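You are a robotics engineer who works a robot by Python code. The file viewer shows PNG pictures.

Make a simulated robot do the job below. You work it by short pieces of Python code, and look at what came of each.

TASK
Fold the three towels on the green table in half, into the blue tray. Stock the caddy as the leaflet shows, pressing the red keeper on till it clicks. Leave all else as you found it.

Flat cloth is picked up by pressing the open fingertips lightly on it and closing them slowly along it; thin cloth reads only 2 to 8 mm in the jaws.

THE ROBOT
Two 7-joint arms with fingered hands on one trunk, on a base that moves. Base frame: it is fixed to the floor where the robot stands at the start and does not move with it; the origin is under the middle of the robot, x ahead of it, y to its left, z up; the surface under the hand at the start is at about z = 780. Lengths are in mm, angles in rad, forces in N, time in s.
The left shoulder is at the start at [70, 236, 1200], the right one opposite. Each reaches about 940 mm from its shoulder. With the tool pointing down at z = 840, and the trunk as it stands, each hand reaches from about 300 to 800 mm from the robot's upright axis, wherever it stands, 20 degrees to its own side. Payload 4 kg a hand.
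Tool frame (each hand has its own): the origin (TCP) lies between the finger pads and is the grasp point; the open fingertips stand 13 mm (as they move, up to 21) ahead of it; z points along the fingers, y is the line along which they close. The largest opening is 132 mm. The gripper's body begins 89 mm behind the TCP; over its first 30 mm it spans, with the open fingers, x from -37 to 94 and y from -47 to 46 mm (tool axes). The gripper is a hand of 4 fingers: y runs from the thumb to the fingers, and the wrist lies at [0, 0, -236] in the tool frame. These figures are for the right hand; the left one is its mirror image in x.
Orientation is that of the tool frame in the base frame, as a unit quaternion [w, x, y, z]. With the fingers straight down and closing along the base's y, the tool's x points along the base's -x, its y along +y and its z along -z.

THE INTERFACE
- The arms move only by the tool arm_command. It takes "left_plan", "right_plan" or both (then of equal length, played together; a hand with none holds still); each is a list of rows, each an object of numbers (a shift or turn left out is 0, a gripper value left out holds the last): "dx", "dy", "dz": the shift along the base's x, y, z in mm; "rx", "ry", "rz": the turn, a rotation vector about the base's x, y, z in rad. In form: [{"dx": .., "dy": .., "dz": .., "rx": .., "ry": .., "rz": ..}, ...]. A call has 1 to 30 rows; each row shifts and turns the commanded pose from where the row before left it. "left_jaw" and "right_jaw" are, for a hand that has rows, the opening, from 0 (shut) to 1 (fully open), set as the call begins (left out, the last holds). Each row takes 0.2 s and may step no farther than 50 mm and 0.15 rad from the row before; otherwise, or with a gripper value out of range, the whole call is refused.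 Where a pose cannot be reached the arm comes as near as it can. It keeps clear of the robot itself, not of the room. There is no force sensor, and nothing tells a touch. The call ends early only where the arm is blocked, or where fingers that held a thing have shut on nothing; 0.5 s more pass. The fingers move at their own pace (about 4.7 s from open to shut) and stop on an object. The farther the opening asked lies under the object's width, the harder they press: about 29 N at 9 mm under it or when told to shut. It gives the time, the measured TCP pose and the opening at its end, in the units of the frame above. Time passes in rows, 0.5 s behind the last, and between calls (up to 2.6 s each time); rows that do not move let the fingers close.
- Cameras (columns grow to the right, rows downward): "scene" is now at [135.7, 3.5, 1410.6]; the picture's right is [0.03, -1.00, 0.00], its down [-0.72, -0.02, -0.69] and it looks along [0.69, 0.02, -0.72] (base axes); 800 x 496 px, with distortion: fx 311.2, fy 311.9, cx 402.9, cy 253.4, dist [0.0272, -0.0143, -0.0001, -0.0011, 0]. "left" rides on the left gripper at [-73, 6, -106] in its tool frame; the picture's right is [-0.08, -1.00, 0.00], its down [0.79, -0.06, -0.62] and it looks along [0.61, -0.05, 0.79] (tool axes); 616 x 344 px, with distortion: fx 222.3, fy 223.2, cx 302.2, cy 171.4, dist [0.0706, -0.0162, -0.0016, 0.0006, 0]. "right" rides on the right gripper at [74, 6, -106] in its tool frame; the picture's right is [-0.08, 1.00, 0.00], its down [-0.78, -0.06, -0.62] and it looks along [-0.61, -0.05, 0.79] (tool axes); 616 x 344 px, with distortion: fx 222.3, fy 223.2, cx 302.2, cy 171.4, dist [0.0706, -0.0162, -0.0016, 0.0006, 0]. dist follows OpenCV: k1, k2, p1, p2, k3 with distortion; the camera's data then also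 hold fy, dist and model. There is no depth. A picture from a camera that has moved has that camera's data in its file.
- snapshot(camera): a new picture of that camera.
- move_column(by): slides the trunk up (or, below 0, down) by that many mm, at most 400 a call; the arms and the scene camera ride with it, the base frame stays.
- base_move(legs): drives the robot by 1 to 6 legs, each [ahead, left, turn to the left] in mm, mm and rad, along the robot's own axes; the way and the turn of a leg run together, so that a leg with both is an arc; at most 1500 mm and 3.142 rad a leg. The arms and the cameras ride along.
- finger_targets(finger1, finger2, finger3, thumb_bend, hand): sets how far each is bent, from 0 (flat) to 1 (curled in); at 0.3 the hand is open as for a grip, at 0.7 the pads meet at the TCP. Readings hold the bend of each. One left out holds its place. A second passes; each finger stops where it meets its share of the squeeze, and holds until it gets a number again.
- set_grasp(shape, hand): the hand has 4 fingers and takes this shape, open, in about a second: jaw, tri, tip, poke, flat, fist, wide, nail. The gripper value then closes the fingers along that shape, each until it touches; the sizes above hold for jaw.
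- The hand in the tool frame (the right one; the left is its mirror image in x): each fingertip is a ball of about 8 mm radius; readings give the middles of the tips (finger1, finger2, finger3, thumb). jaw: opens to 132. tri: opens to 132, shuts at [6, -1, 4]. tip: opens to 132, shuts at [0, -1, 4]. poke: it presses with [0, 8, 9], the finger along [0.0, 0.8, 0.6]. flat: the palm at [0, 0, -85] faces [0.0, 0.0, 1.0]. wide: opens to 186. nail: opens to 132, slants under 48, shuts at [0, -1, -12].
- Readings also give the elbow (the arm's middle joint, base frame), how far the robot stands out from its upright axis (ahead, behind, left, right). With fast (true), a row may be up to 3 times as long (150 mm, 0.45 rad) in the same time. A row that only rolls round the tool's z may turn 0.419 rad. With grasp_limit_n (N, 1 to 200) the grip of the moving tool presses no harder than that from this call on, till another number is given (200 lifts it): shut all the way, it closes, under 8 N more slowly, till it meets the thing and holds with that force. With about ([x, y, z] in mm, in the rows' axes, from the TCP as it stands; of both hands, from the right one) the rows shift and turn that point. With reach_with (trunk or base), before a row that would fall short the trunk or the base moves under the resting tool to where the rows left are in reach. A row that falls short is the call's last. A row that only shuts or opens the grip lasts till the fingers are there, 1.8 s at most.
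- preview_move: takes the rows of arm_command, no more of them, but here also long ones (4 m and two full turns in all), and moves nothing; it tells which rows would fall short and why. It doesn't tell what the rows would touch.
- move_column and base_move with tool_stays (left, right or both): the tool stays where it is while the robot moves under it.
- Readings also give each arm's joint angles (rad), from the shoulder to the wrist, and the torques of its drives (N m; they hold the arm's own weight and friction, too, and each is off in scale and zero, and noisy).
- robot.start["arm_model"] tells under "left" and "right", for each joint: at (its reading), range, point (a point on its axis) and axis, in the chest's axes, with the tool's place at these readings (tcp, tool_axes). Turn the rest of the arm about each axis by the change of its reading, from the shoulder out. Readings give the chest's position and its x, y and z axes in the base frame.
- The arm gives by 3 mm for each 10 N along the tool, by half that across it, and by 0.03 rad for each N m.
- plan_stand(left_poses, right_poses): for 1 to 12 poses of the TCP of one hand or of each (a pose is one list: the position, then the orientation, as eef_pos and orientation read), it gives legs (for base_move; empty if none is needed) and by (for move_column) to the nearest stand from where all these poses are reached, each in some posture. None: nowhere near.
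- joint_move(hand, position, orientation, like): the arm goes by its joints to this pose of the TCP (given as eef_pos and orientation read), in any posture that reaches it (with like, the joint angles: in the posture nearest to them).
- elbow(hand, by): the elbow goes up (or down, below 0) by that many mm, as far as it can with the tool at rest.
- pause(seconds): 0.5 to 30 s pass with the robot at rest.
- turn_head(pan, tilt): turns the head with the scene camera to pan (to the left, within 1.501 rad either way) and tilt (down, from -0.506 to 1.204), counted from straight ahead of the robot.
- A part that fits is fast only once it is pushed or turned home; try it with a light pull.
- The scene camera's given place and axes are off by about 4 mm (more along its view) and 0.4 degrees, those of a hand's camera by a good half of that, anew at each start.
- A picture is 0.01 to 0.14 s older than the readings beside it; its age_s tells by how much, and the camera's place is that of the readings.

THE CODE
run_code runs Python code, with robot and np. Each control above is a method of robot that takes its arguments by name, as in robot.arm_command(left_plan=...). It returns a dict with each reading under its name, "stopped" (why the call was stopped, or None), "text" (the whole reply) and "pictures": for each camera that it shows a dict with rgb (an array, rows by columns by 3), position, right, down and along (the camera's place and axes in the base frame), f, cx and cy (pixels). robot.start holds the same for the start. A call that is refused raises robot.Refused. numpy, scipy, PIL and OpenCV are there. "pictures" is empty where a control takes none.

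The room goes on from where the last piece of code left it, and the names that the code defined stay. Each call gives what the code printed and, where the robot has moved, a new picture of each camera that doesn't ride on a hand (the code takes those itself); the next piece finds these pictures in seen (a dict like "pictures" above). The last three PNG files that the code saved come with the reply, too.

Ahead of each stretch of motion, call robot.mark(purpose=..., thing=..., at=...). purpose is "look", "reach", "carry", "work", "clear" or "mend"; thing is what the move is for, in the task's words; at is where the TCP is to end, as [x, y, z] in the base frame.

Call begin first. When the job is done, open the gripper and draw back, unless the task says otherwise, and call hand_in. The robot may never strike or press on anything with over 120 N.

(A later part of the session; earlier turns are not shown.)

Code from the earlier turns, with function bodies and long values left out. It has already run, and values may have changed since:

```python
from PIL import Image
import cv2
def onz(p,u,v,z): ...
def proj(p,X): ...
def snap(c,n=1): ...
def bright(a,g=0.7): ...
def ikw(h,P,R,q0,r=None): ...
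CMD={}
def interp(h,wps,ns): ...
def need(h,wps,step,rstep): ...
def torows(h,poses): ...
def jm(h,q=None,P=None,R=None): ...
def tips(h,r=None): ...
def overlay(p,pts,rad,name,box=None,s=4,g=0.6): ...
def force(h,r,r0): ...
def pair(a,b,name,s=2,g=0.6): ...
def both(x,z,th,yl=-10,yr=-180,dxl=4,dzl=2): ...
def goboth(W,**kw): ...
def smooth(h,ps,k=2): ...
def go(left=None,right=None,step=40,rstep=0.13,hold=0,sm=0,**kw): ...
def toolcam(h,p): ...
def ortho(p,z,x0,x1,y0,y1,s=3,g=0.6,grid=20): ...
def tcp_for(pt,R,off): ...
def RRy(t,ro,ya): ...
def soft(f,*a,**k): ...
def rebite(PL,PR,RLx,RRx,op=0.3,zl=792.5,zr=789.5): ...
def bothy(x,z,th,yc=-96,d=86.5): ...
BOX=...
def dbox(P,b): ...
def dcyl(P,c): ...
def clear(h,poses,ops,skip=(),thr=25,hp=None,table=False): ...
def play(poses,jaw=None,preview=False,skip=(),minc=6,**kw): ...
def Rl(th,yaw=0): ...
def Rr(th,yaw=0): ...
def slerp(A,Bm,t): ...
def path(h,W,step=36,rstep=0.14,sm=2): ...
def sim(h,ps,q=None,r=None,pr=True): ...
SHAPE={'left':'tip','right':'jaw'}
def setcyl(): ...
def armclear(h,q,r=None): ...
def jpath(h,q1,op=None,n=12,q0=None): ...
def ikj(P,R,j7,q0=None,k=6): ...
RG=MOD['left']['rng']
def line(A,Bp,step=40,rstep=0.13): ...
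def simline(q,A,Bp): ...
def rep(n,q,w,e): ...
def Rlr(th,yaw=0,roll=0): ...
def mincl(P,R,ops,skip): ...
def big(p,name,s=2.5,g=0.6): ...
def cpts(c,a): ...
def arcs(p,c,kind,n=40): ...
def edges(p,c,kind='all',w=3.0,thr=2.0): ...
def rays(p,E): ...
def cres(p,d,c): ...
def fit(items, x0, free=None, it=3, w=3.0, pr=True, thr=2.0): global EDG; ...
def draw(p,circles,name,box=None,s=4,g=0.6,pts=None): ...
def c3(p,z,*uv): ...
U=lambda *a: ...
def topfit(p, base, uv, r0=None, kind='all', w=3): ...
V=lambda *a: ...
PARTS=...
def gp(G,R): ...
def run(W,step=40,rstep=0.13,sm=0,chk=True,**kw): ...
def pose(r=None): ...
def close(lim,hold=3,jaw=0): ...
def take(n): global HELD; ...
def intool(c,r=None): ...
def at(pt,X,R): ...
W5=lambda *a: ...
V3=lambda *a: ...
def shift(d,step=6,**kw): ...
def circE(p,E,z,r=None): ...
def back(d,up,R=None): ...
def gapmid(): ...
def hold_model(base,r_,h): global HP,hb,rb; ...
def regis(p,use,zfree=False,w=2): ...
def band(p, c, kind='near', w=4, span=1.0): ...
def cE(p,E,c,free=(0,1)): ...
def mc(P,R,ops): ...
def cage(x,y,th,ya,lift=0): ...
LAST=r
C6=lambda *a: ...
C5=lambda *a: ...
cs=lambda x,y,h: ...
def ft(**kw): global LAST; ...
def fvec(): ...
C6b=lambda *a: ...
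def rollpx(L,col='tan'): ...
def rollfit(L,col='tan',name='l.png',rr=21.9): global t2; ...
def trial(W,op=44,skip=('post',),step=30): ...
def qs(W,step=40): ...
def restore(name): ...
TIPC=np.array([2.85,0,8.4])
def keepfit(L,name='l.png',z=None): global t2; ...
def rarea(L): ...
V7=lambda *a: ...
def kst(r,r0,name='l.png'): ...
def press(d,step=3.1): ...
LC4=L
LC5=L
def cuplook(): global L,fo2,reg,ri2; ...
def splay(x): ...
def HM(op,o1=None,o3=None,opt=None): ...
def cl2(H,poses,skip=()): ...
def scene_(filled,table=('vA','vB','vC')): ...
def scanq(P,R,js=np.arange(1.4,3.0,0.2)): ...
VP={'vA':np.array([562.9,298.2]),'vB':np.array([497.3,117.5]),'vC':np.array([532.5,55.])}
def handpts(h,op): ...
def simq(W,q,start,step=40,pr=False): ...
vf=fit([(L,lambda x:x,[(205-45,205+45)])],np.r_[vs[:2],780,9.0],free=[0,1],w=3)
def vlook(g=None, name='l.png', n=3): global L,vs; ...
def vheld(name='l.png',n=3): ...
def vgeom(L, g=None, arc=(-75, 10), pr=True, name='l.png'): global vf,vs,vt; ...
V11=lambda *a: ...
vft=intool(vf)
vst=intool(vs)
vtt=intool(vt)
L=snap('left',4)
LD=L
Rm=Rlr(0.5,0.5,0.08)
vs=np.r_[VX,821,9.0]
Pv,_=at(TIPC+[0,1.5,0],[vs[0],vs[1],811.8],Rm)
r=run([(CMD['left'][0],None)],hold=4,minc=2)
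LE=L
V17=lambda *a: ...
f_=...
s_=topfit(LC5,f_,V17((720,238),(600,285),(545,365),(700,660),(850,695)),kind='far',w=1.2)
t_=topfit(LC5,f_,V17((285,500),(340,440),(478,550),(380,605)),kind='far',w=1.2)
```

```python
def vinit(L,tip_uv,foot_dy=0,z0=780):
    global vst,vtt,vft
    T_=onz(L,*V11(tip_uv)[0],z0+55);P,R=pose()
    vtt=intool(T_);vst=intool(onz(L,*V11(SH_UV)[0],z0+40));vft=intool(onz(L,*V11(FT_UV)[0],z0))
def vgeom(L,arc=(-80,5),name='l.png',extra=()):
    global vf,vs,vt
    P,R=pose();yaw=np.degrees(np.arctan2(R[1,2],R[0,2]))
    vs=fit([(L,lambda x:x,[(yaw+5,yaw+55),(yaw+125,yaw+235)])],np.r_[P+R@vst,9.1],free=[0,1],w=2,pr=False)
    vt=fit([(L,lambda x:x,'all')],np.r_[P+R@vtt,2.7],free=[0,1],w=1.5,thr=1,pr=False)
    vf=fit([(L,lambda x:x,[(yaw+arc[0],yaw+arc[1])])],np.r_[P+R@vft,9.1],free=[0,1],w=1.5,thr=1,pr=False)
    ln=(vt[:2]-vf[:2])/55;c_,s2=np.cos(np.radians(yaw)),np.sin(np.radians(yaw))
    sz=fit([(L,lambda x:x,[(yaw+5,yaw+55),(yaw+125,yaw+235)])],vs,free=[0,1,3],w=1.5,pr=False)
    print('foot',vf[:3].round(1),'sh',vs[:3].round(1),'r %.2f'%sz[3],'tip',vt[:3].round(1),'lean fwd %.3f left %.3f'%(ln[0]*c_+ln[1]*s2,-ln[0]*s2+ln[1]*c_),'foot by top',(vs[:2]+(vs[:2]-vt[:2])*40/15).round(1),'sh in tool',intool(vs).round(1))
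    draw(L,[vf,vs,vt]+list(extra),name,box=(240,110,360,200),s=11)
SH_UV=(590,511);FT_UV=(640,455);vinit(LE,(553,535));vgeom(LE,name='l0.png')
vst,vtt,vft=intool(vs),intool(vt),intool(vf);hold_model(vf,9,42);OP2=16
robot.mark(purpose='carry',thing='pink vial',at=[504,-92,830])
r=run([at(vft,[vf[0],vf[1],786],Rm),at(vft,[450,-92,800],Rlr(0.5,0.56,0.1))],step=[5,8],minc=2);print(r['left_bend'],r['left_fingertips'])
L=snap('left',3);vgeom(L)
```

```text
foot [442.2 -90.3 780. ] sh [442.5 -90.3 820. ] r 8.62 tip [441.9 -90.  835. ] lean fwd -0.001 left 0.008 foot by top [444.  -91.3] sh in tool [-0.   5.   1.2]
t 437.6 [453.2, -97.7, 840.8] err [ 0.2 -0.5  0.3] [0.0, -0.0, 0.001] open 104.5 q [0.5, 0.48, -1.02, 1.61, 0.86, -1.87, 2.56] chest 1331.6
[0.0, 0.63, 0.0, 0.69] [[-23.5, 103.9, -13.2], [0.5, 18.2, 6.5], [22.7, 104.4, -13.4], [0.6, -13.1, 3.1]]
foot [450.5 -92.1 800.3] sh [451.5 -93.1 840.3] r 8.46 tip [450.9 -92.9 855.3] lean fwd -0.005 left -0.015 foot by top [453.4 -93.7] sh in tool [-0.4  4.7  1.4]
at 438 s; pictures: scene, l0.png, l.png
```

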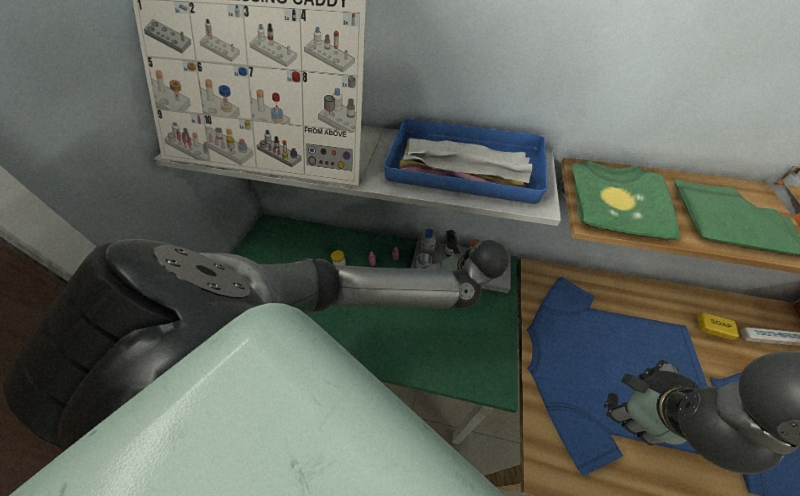

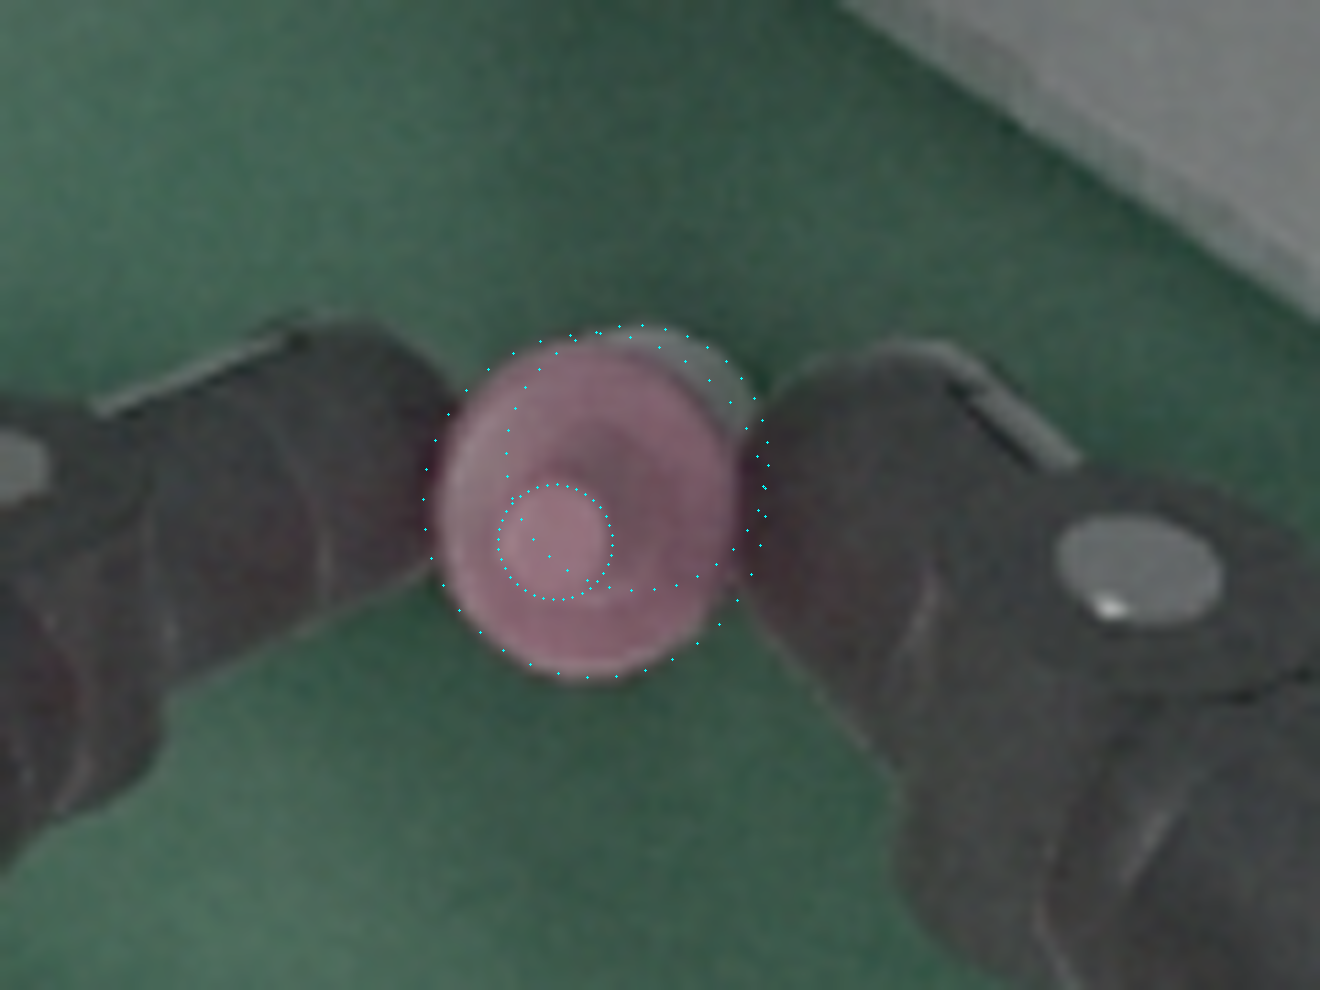

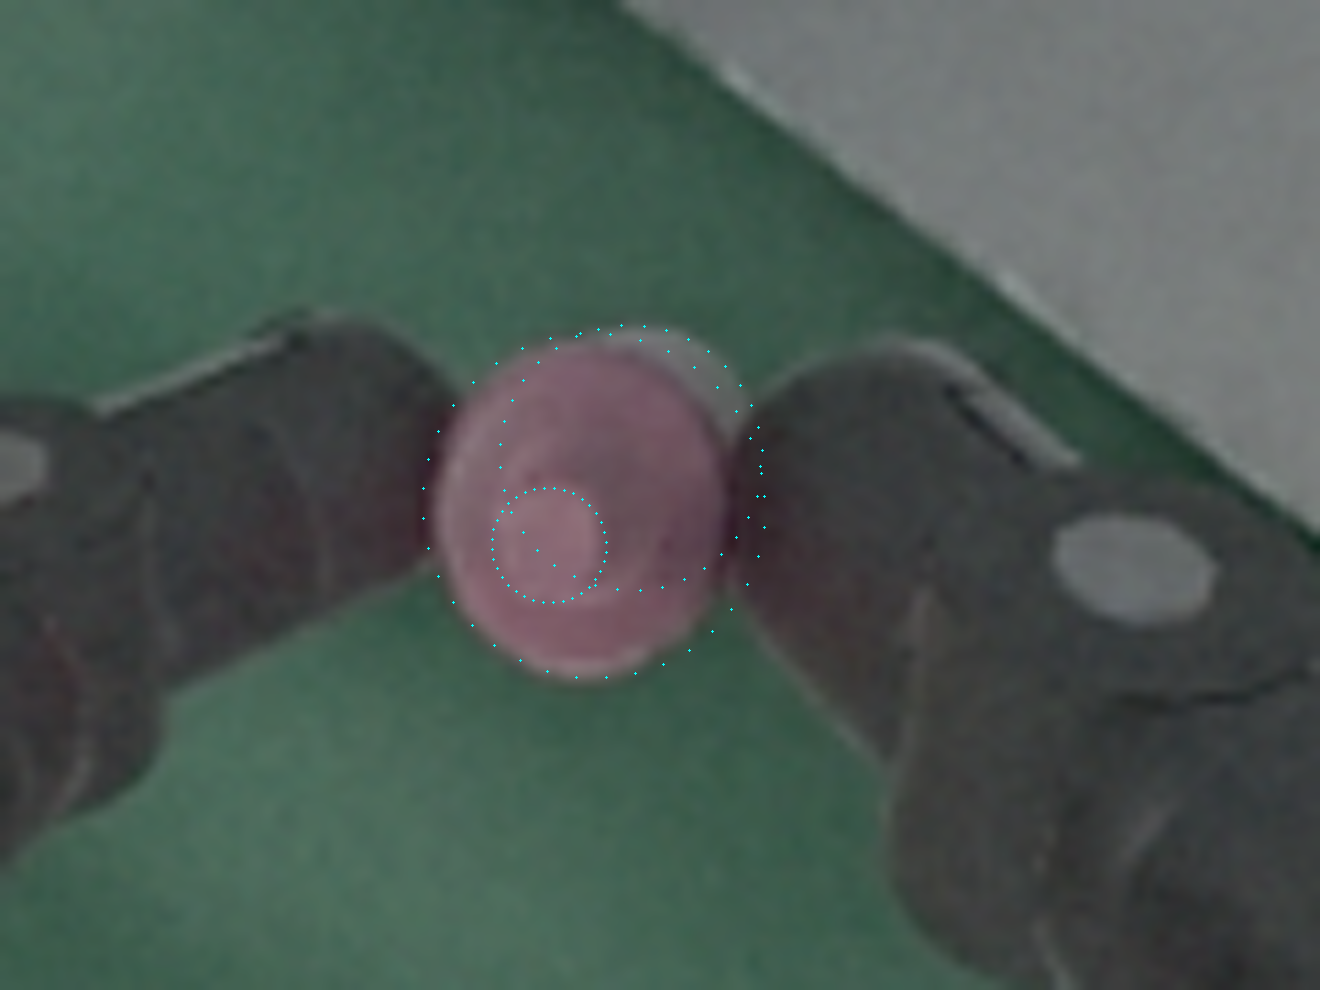

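```python
hv=c3(LD,804,*V11((512,510),(640,324),(771,450),(630,606),(545,575),(720,575)));hfl=fit([(LD,lambda x:x,'all')],c3(LD,787,*V11((527,445),(645,325),(768,450),(645,570))),free=[0,1,3],w=2);print(hv)
H1=(hv[:2]+hfl[:2])/2;print(H1)
vft=intool(vf);vtt=intool(vt)
Rd=Rlr(0.5,0.68,0.085)
r=run([at(vft,[462,-91,811],Rlr(0.5,0.62,0.09)),at(vft,[H1[0]-0.4,H1[1]+0.4,810],Rd)],step=[9,11],sm=1,minc=2);print(r['left_bend'],r['left_fingertips'])
L=snap('left',4);vgeom(L,extra=[np.r_[H1,804,10]]);LH=L
```

```text
[502.7, -88.7, 787.0, 9.6] n 40 med 0.13
[503.  -89.1 804.   10. ]
[502.9 -88.9]
  arm {'shelf': 16} mg 0.13 [0.55, 0.39, -0.88, 1.41, 0.86, -1.83, 2.5]
  clearance left {'caddy': (5.0, 17, [16.0, -4.0, 35.0])}
t 439.4 [504.9, -93.6, 849.9] err [-0.5 -0.3 -0.7] [0.001, -0.001, 0.002] open 104.5 q [0.55, 0.4, -0.89, 1.43, 0.86, -1.84, 2.52] chest 1331.6
[0.0, 0.63, 0.0, 0.69] [[-23.5, 103.9, -13.2], [0.5, 18.2, 6.5], [22.7, 104.4, -13.4], [0.6, -13.1, 3.1]]
foot [502.1 -88.6 809.3] sh [503.2 -88.6 849.3] r 8.29 tip [501.8 -88.7 864.3] lean fwd -0.006 left 0.004 foot by top [507.2 -88.3] sh in tool [-1.2  4.9  1.8]
at 439 s; pictures: scene, l.png
```

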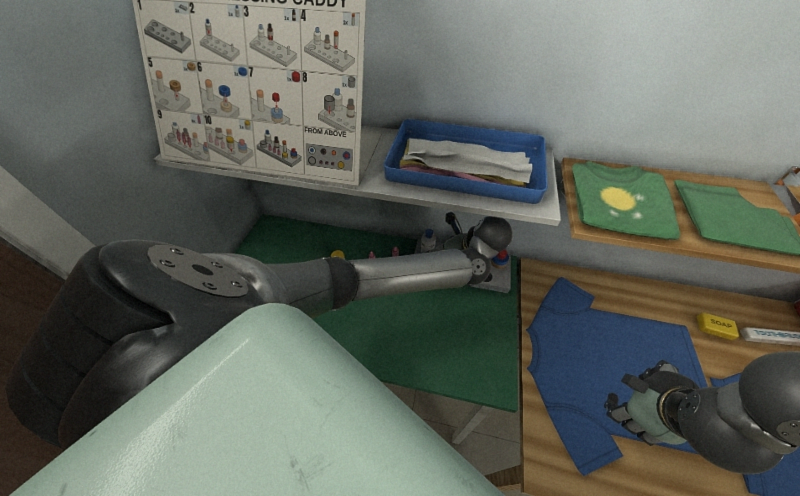

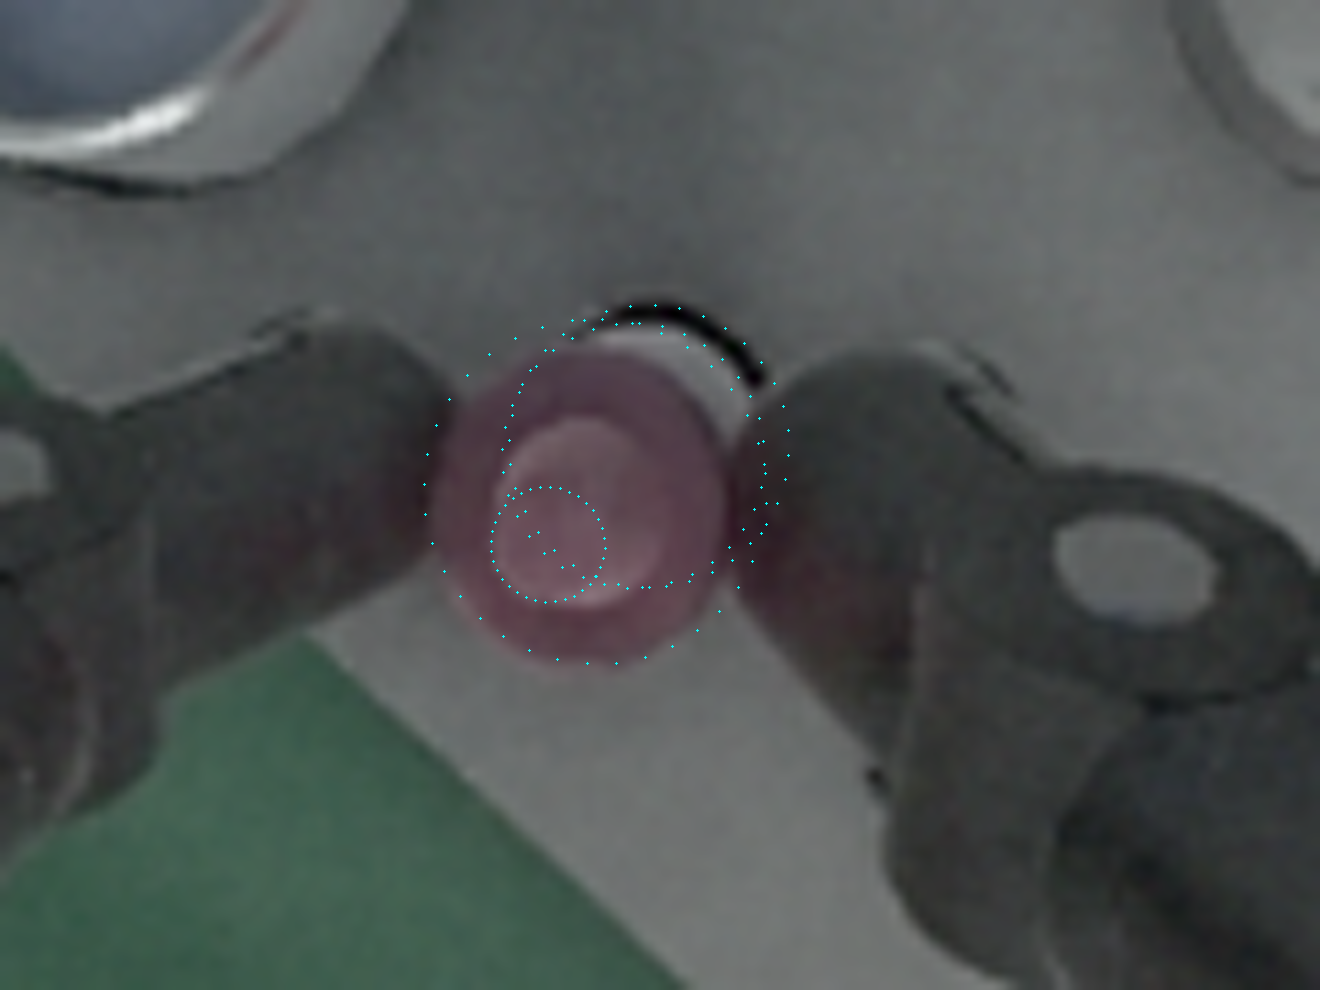

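```python
print(at(vft,[502.5,-88.5,810],Rd)[0],CMD['left'][0])
robot.mark(purpose='carry',thing='pink vial into the caddy',at=[506,-93.5,829])
r0=LAST
r=run([at(vft,[503.1,-88.7,807],Rd),at(vft,[503.1,-88.7,797],Rd)],step=3,skip=('caddy',),minc=-5)
print(force('left',r,r0),r['left_bend'])
L=snap('left',3);vgeom(L)
```

```text
[505.5 -93.3 850.6] [505.4 -93.3 850.6]
  arm {'shelf': 18} mg 0.18 [0.53, 0.37, -0.86, 1.38, 0.86, -1.79, 2.49]
t 440.9 [506.1, -93.4, 837.0] err [ 0.   0.1 -0.6] [0.002, -0.001, 0.0] open 104.5 q [0.53, 0.38, -0.87, 1.39, 0.86, -1.8, 2.5] chest 1331.6
[-0.6  1.   1.8] [0.0, 0.63, 0.0, 0.69]
foot [502.8 -88.7 796.4] sh [504.2 -88.4 836.4] r 8.49 tip [502.7 -88.7 851.4] lean fwd -0.002 left 0.001 foot by top [508.2 -87.6] sh in tool [-1.   5.   1.7]
at 441 s; pictures: scene, l.png
```

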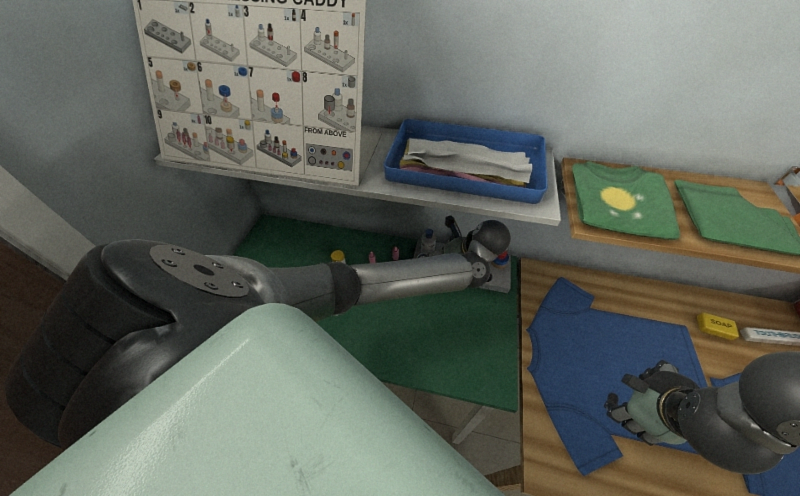

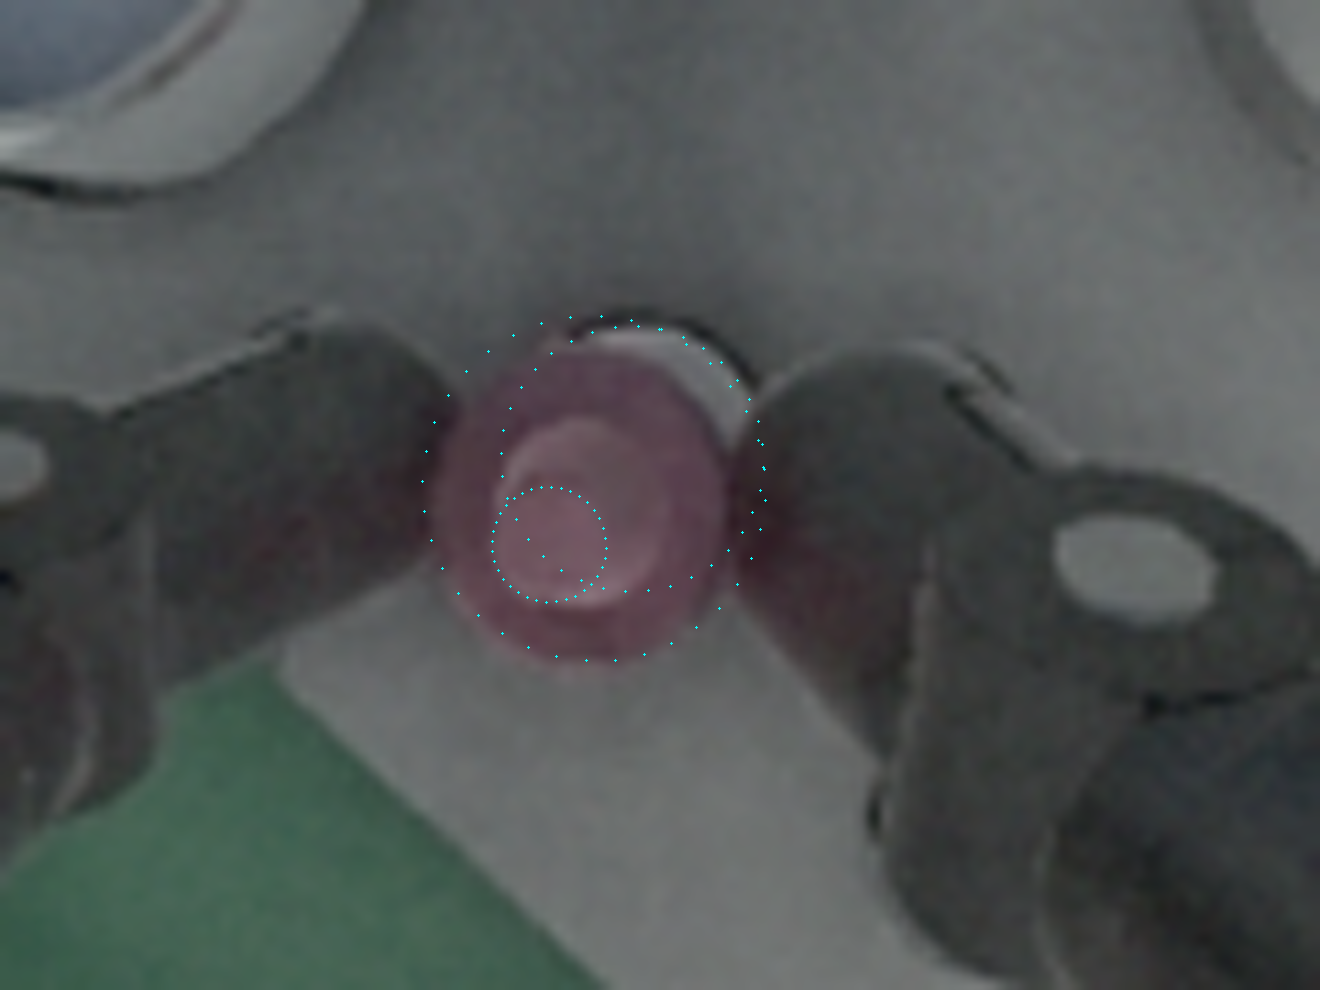

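```python
r=run([at(vft,[503.3,-88.7,788.7],Rd)],step=3,skip=('caddy',),minc=-5)
print(force('left',r,r0),r['left_bend'])
L0=snap('left',3)
robot.mark(purpose='clear',thing='pink vial',at=[506,-93.5,829])
r=ft(finger2=0.595,thumb_bend=0.605)
L=snap('left',3)
def side(ps,name,box=(240,110,360,200),s=7,g=0.6):
    ims=[cv2.resize(bright(p['rgb'],g)[box[1]:box[3],box[0]:box[2]],None,fx=s,fy=s,interpolation=cv2.INTER_CUBIC) for p in ps]
    Image.fromarray(np.hstack(ims)).save(name)
side([L0,L],'l.png')
```

```text
t 441.9 [506.3, -93.9, 829.1] err [ 0.  -0.4 -0.2] [-0.0, -0.002, 0.002] open 104.5 q [0.52, 0.36, -0.86, 1.37, 0.86, -1.77, 2.5] chest 1331.6
[0.4 0.6 1.1] [0.0, 0.63, 0.0, 0.69]
t 443.2 open 111.9 [0.0, 0.6, 0.0, 0.63] [[-23.5, 103.9, -13.2], [-0.1, 24.7, 5.0], [22.7, 104.4, -13.4], [0.3, -19.6, 2.2]] None
at 443 s; pictures: scene, l.png
```

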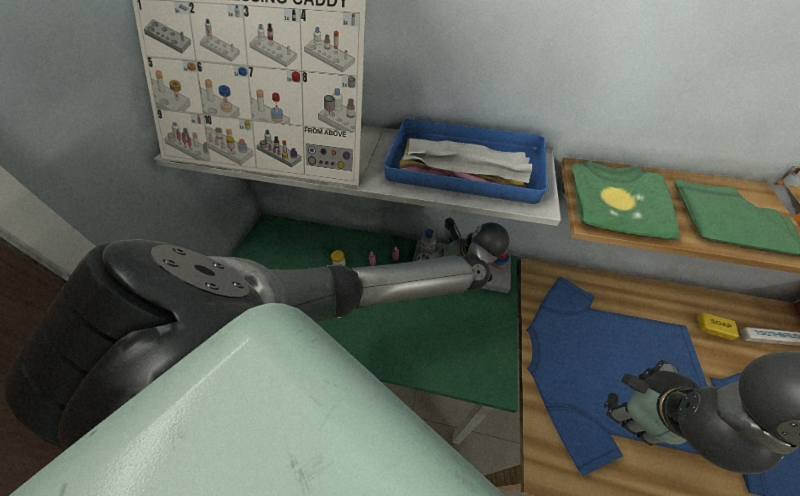

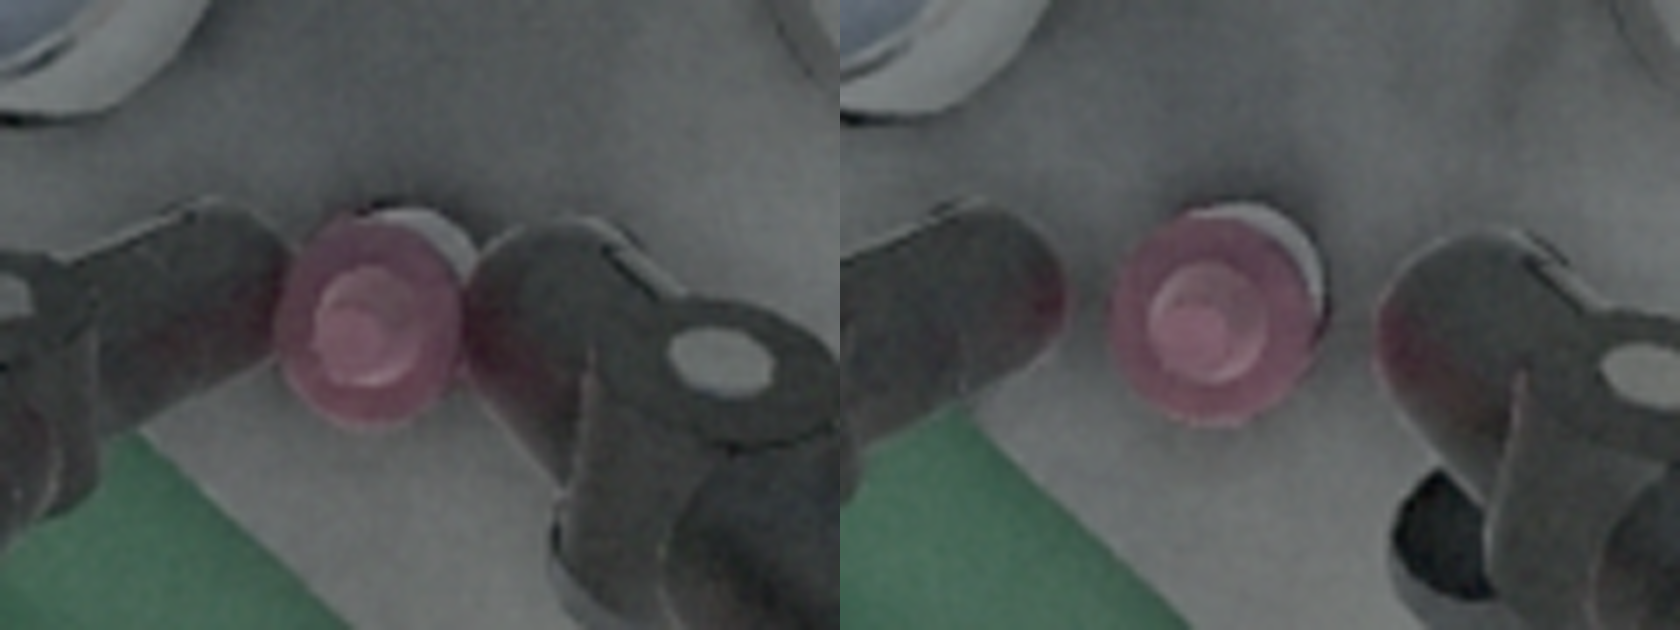

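```python
HP=[];scene_(('v1',),('vB','vC'));PARTS['v1']=(502.9,-88.9,9.1,56,787);setcyl()
print(VP,PARTS,OP2,SHAPE)
P,R=pose()
Rb=Rlr(0.5,0.5,0.08)
vB=np.array([496.2,119.0])
hb_=np.array([np.cos(0.5),np.sin(0.5),0])
W=[(P+np.array([-14,-10,36]),Rd),(np.array([462,-80,885.]),Rlr(0.5,0.62,0.08)),(np.array([455,30,885.]),Rlr(0.5,0.52,0.08)),at(TIPC,np.r_[vB,850]-hb_*16,Rb)]
print(trial(W,op=OP2 if np.isscalar(OP2) else 44,skip=('post',)))
```

```text
{'vA': array([562.9, 298.2]), 'vB': array([497.3, 117.5]), 'vC': array([532.5,  55. ])} {'vB': (497.3, 117.5, 9.1, 58), 'vC': (532.5, 55, 9.1, 58), 'jar': (474.8, 210.7, 18.4, 41), 'saline': (569.3, -34.2, 20.1, 94, 788), 'iodine': (568.6, -104.8, 16, 81, 788), 'tube': (568.3, -168.4, 12.6, 83, 788), 'post': (560, -244.6, 7.5, 46, 805), 'tan': (561, -244.3, 22, 15, 805), 'blue': (560, -244.5, 22, 15, 820), 'keeper': (561, -244.2, 13.2, 18, 838), 'cup': (510.5, -34, 22.2, 40, 788), 'v1': (502.9, -88.9, 9.1, 56, 787)} 16 {'left': 'two', 'right': 'jaw'}
({'shelf': -7, 'br4': 20}, {'v1': 3.4, 'v1n': 1.4, 'shelf': -3.1, 'vBn': 12.0}, np.float64(0.03), [0.03, 0.61, -0.38, 1.83, 1.19, -1.65, 1.77])
at 443 s; pictures: none, as the robot has not moved
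```

```python
OP2=36
print(BOX)
P,R=pose()
def tr(W,step=30,sm=0,skip=('post',)):
    ps=path('left',W,step,0.13,sm);q=np.array(LAST['left_joint angles']);ac={};wm=9
    for P_,R_ in ps:
        q,e=ikw('left',P_,R_,q);wm=min(wm,np.minimum(q-RG[:,0],RG[:,1]-q).min())
        for k,v in armclear('left',q).items():ac[k]=min(v,ac.get(k,99))
    c=clear('left',path('left',W,5,0.05,0),[0],skip,thr=20)
    print({k:v for k,v in ac.items() if v<25},{k:v[:2] for k,v in c.items()},'mg %.2f'%wm,q.round(2).tolist(),len(ps))
for th2,z2 in[(0.5,852),(0.6,860),(0.65,866)]:
    hd=np.array([np.cos(0.68),np.sin(0.68),0])
    W=[(P-hd*22+[0,0,16],Rd),(np.array([455,-105,z2]),Rlr(th2,0.6,0.08)),(np.array([440,-40,z2]),Rlr(th2,0.5,0.08)),(np.array([445,70,z2-5]),Rlr(0.53,0.5,0.08)),at(TIPC,np.r_[vB,832]-hb_*30,Rb)]
    tr(W)
```

```text
{'shelf': ([406, -278, 1120], [640, 560, 1144]), 'leaflet': ([412, 90, 1140], [640, 530, 1500]), 'back': ([619, -2000, 0], [900, 2000, 2500]), 'leftwall': ([170, 547.5, 0], [900, 900, 2500]), 'post': ([120, 432, 0], [174, 900, 2500]), 'door': ([-700, 460, 0], [125, 900, 2500]), 'handle': ([-90, 395, 1000], [55, 470, 1035]), 'shelf2': ([408, -900, 1096], [640, -304, 1140]), 'caddy': ([478, -284, 770], [604, 0, 805]), 'br0': ([594, -262, 1050.0], [630, -238, 1122]), 'bw0': ([594, -358, 1026.0], [630, -332, 1100]), 'br1': ([558, -262, 1062.5], [594, -238, 1122]), 'bw1': ([558, -358, 1038.5], [594, -332, 1100]), 'br2': ([522, -262, 1075.0], [558, -238, 1122]), 'bw2': ([522, -358, 1051.0], [558, -332, 1100]), 'br3': ([486, -262, 1087.5], [522, -238, 1122]), 'bw3': ([486, -358, 1063.5], [522, -332, 1100]), 'br4': ([450, -262, 1100.0], [486, -238, 1122]), 'bw4': ([450, -358, 1076.0], [486, -332, 1100])}
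{'shelf': 20} {'caddy': (6.2, 0), 'cup': (15.7, 0), 'v1': (3.7, 0), 'v1n': (8.8, 0)} mg 0.11 [-0.01, 0.58, -0.36, 1.83, 1.11, -1.6, 1.86] 12
{'shelf': 22} {'caddy': (6.2, 0), 'cup': (15.7, 0), 'v1': (3.7, 0), 'v1n': (8.8, 0)} mg 0.09 [0.01, 0.58, -0.4, 1.81, 1.22, -1.61, 1.77] 12
{'shelf': 22} {'caddy': (6.2, 0), 'cup': (15.7, 0), 'v1': (3.7, 0), 'v1n': (8.8, 0)} mg 0.07 [0.04, 0.59, -0.43, 1.8, 1.31, -1.61, 1.7] 12
at 443 s; pictures: none, as the robot has not moved
```

```python
hd=np.array([np.cos(0.68),np.sin(0.68),0])
W=[(P-hd*12+[0,0,9],Rd),(P-hd*26+[0,0,18],Rd),(np.array([460,-100,853]),Rlr(0.52,0.6,0.08)),(np.array([445,-40,854]),Rlr(0.52,0.52,0.08)),(np.array([448,70,846]),Rlr(0.5,0.5,0.08)),at(TIPC,np.r_[vB,826]-hb_*28,Rb)]
tr(W,step=36,sm=1)
robot.mark(purpose='clear',thing='pink vial',at=[460,-100,853])
r=run(W[:3],step=30,skip=('post','caddy'),minc=2)
LA=snap('left',3);big(LA,'l0.png',2.5)
robot.mark(purpose='reach',thing='second pink vial',at=W[-1][0].round().tolist())
r=run(W[3:],step=40,sm=1,skip=('post',),minc=5)
L=snap('left',3);big(L,'l.png',2.5)
```

```text
{'shelf': 22} {'caddy': (5.8, 0), 'cup': (15.1, 0), 'v1': (3.6, 0), 'v1n': (8.7, 0), 'vB': (19.4, 58)} mg 0.13 [-0.02, 0.54, -0.33, 1.81, 1.1, -1.57, 1.83] 11
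  arm {'shelf': 20} mg 0.12 [0.54, 0.48, -1.04, 1.59, 0.88, -1.89, 2.58]
  clearance left {'v1': (3.7, 0, [3.0, 26.0, 9.0]), 'v1n': (8.8, 0, [3.0, 26.0, 9.0])}
t 444.4 [460.6, -100.5, 853.0] err [ 0.6 -0.5  0. ] [-0.002, 0.001, 0.0] open 117.0 q [0.54, 0.49, -1.05, 1.61, 0.88, -1.89, 2.59] chest 1331.6
t 446.4 [470.4, 103.8, 834.6] err [-0.2 -0.4 -0.1] [-0.004, 0.001, 0.001] open 117.4 q [-0.03, 0.55, -0.34, 1.83, 1.09, -1.57, 1.85] chest 1331.6
at 446 s; pictures: scene, l0.png, l.png
```

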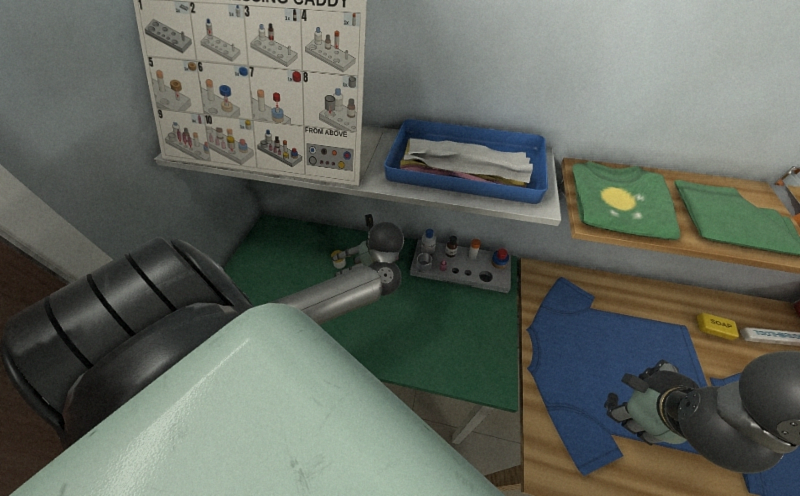

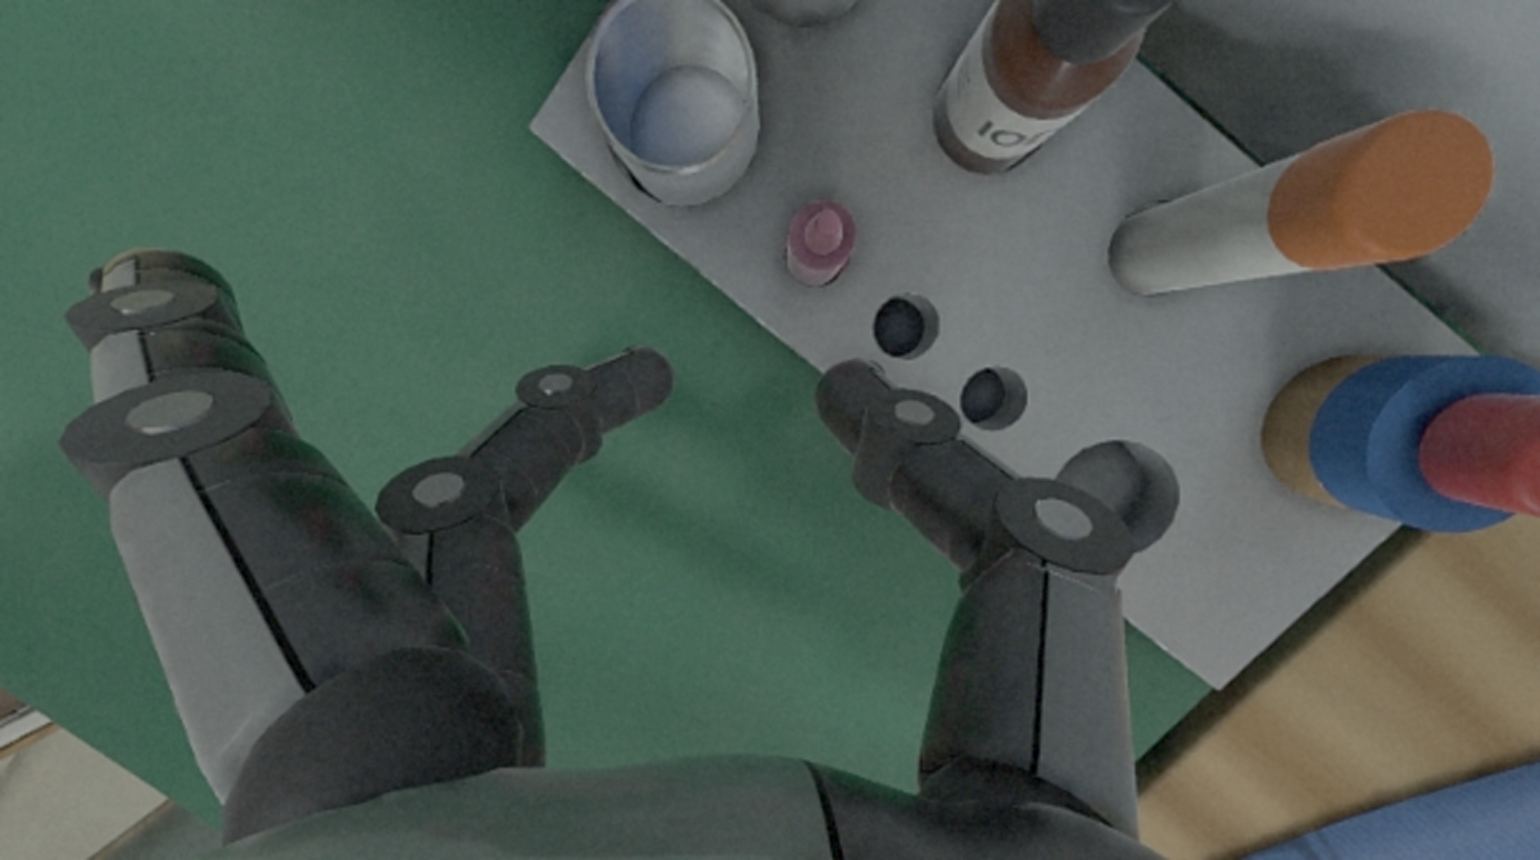

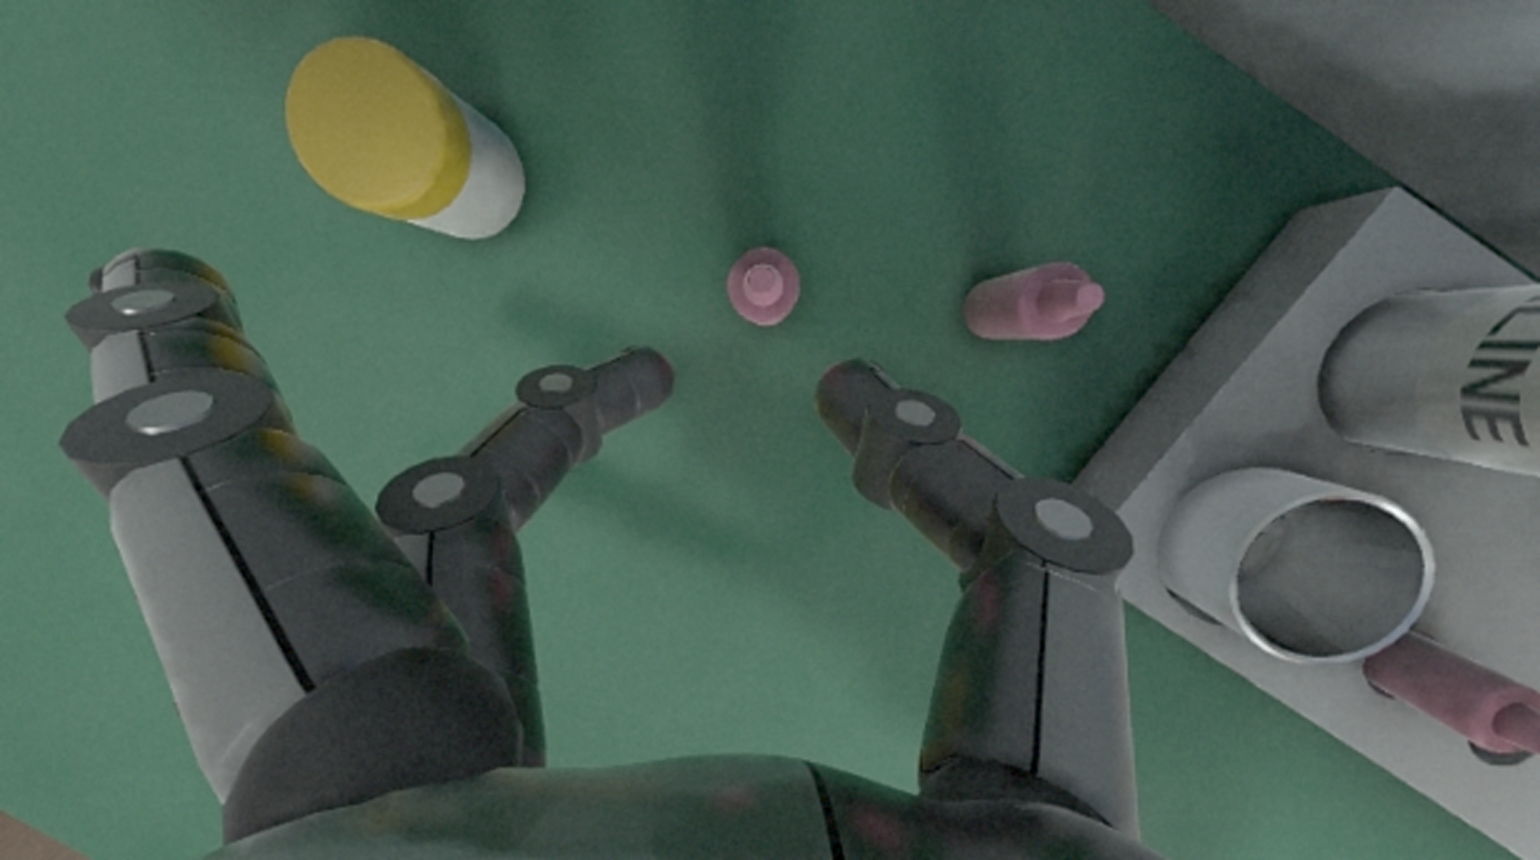

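```python
V25=lambda *a:[((u+.5)/2.5-.5,(v+.5)/2.5-.5) for u,v in a]
g=np.r_[onz(L,*V25((763,286))[0],819.5)[:2],819.5,9.1]
vs=fit([(L,lambda x:x,'all')],g,free=[0,1],w=2.5)
vs2=fit([(L,lambda x:x,'all')],vs,free=[0,1,3],w=2)
print(vs,vs2,intool(vs))
draw(L,[vs],'l.png',box=(260,80,380,170),s=11)
hs=[]
for uv in[(906,325),(994,398)]:
    g=np.r_[onz(LA,*V25(uv)[0],804)[:2],804,10]
    hs.append(fit([(LA,lambda x:x,'all')],g,free=[0,1,3],w=1.5))
g=np.r_[onz(LA,*V25((822,236))[0],826.5)[:2],826.5,9.1]
hs.append(fit([(LA,lambda x:x,'all')],g,free=[0,1],w=1.5))
g=np.r_[onz(LA,*V25((1118,497))[0],804)[:2],804,19]
hs.append(fit([(LA,lambda x:x,[(-120,90)])],g,free=[0,1],w=2))
print(hs)
draw(LA,hs,'l0.png',box=(300,70,490,230),s=7)
```

```text
[493.3, 116.6, 819.5, 9.1] n 40 med 0.09
[493.3, 116.6, 819.5, 9.2] n 40 med 0.11
[493.3 116.6 819.5   9.1] [493.3 116.6 819.5   9.2] [-15.9  -0.9  25.8]
[502.0, -125.0, 804.0, 9.9] n 40 med 0.09
[501.7, -160.5, 804.0, 9.9] n 40 med 0.05
[502.3, -88.8, 826.5, 9.1] n 40 med 0.34
[500.0, -209.8, 804.0, 19.0] n 23 med 0.10
[array([ 502. , -125. ,  804. ,    9.9]), array([ 501.7, -160.5,  804. ,    9.9]), array([502.3, -88.8, 826.5,   9.1]), array([ 500. , -209.8,  804. ,   19. ])]
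at 446 s; pictures: l.png, l0.png
```

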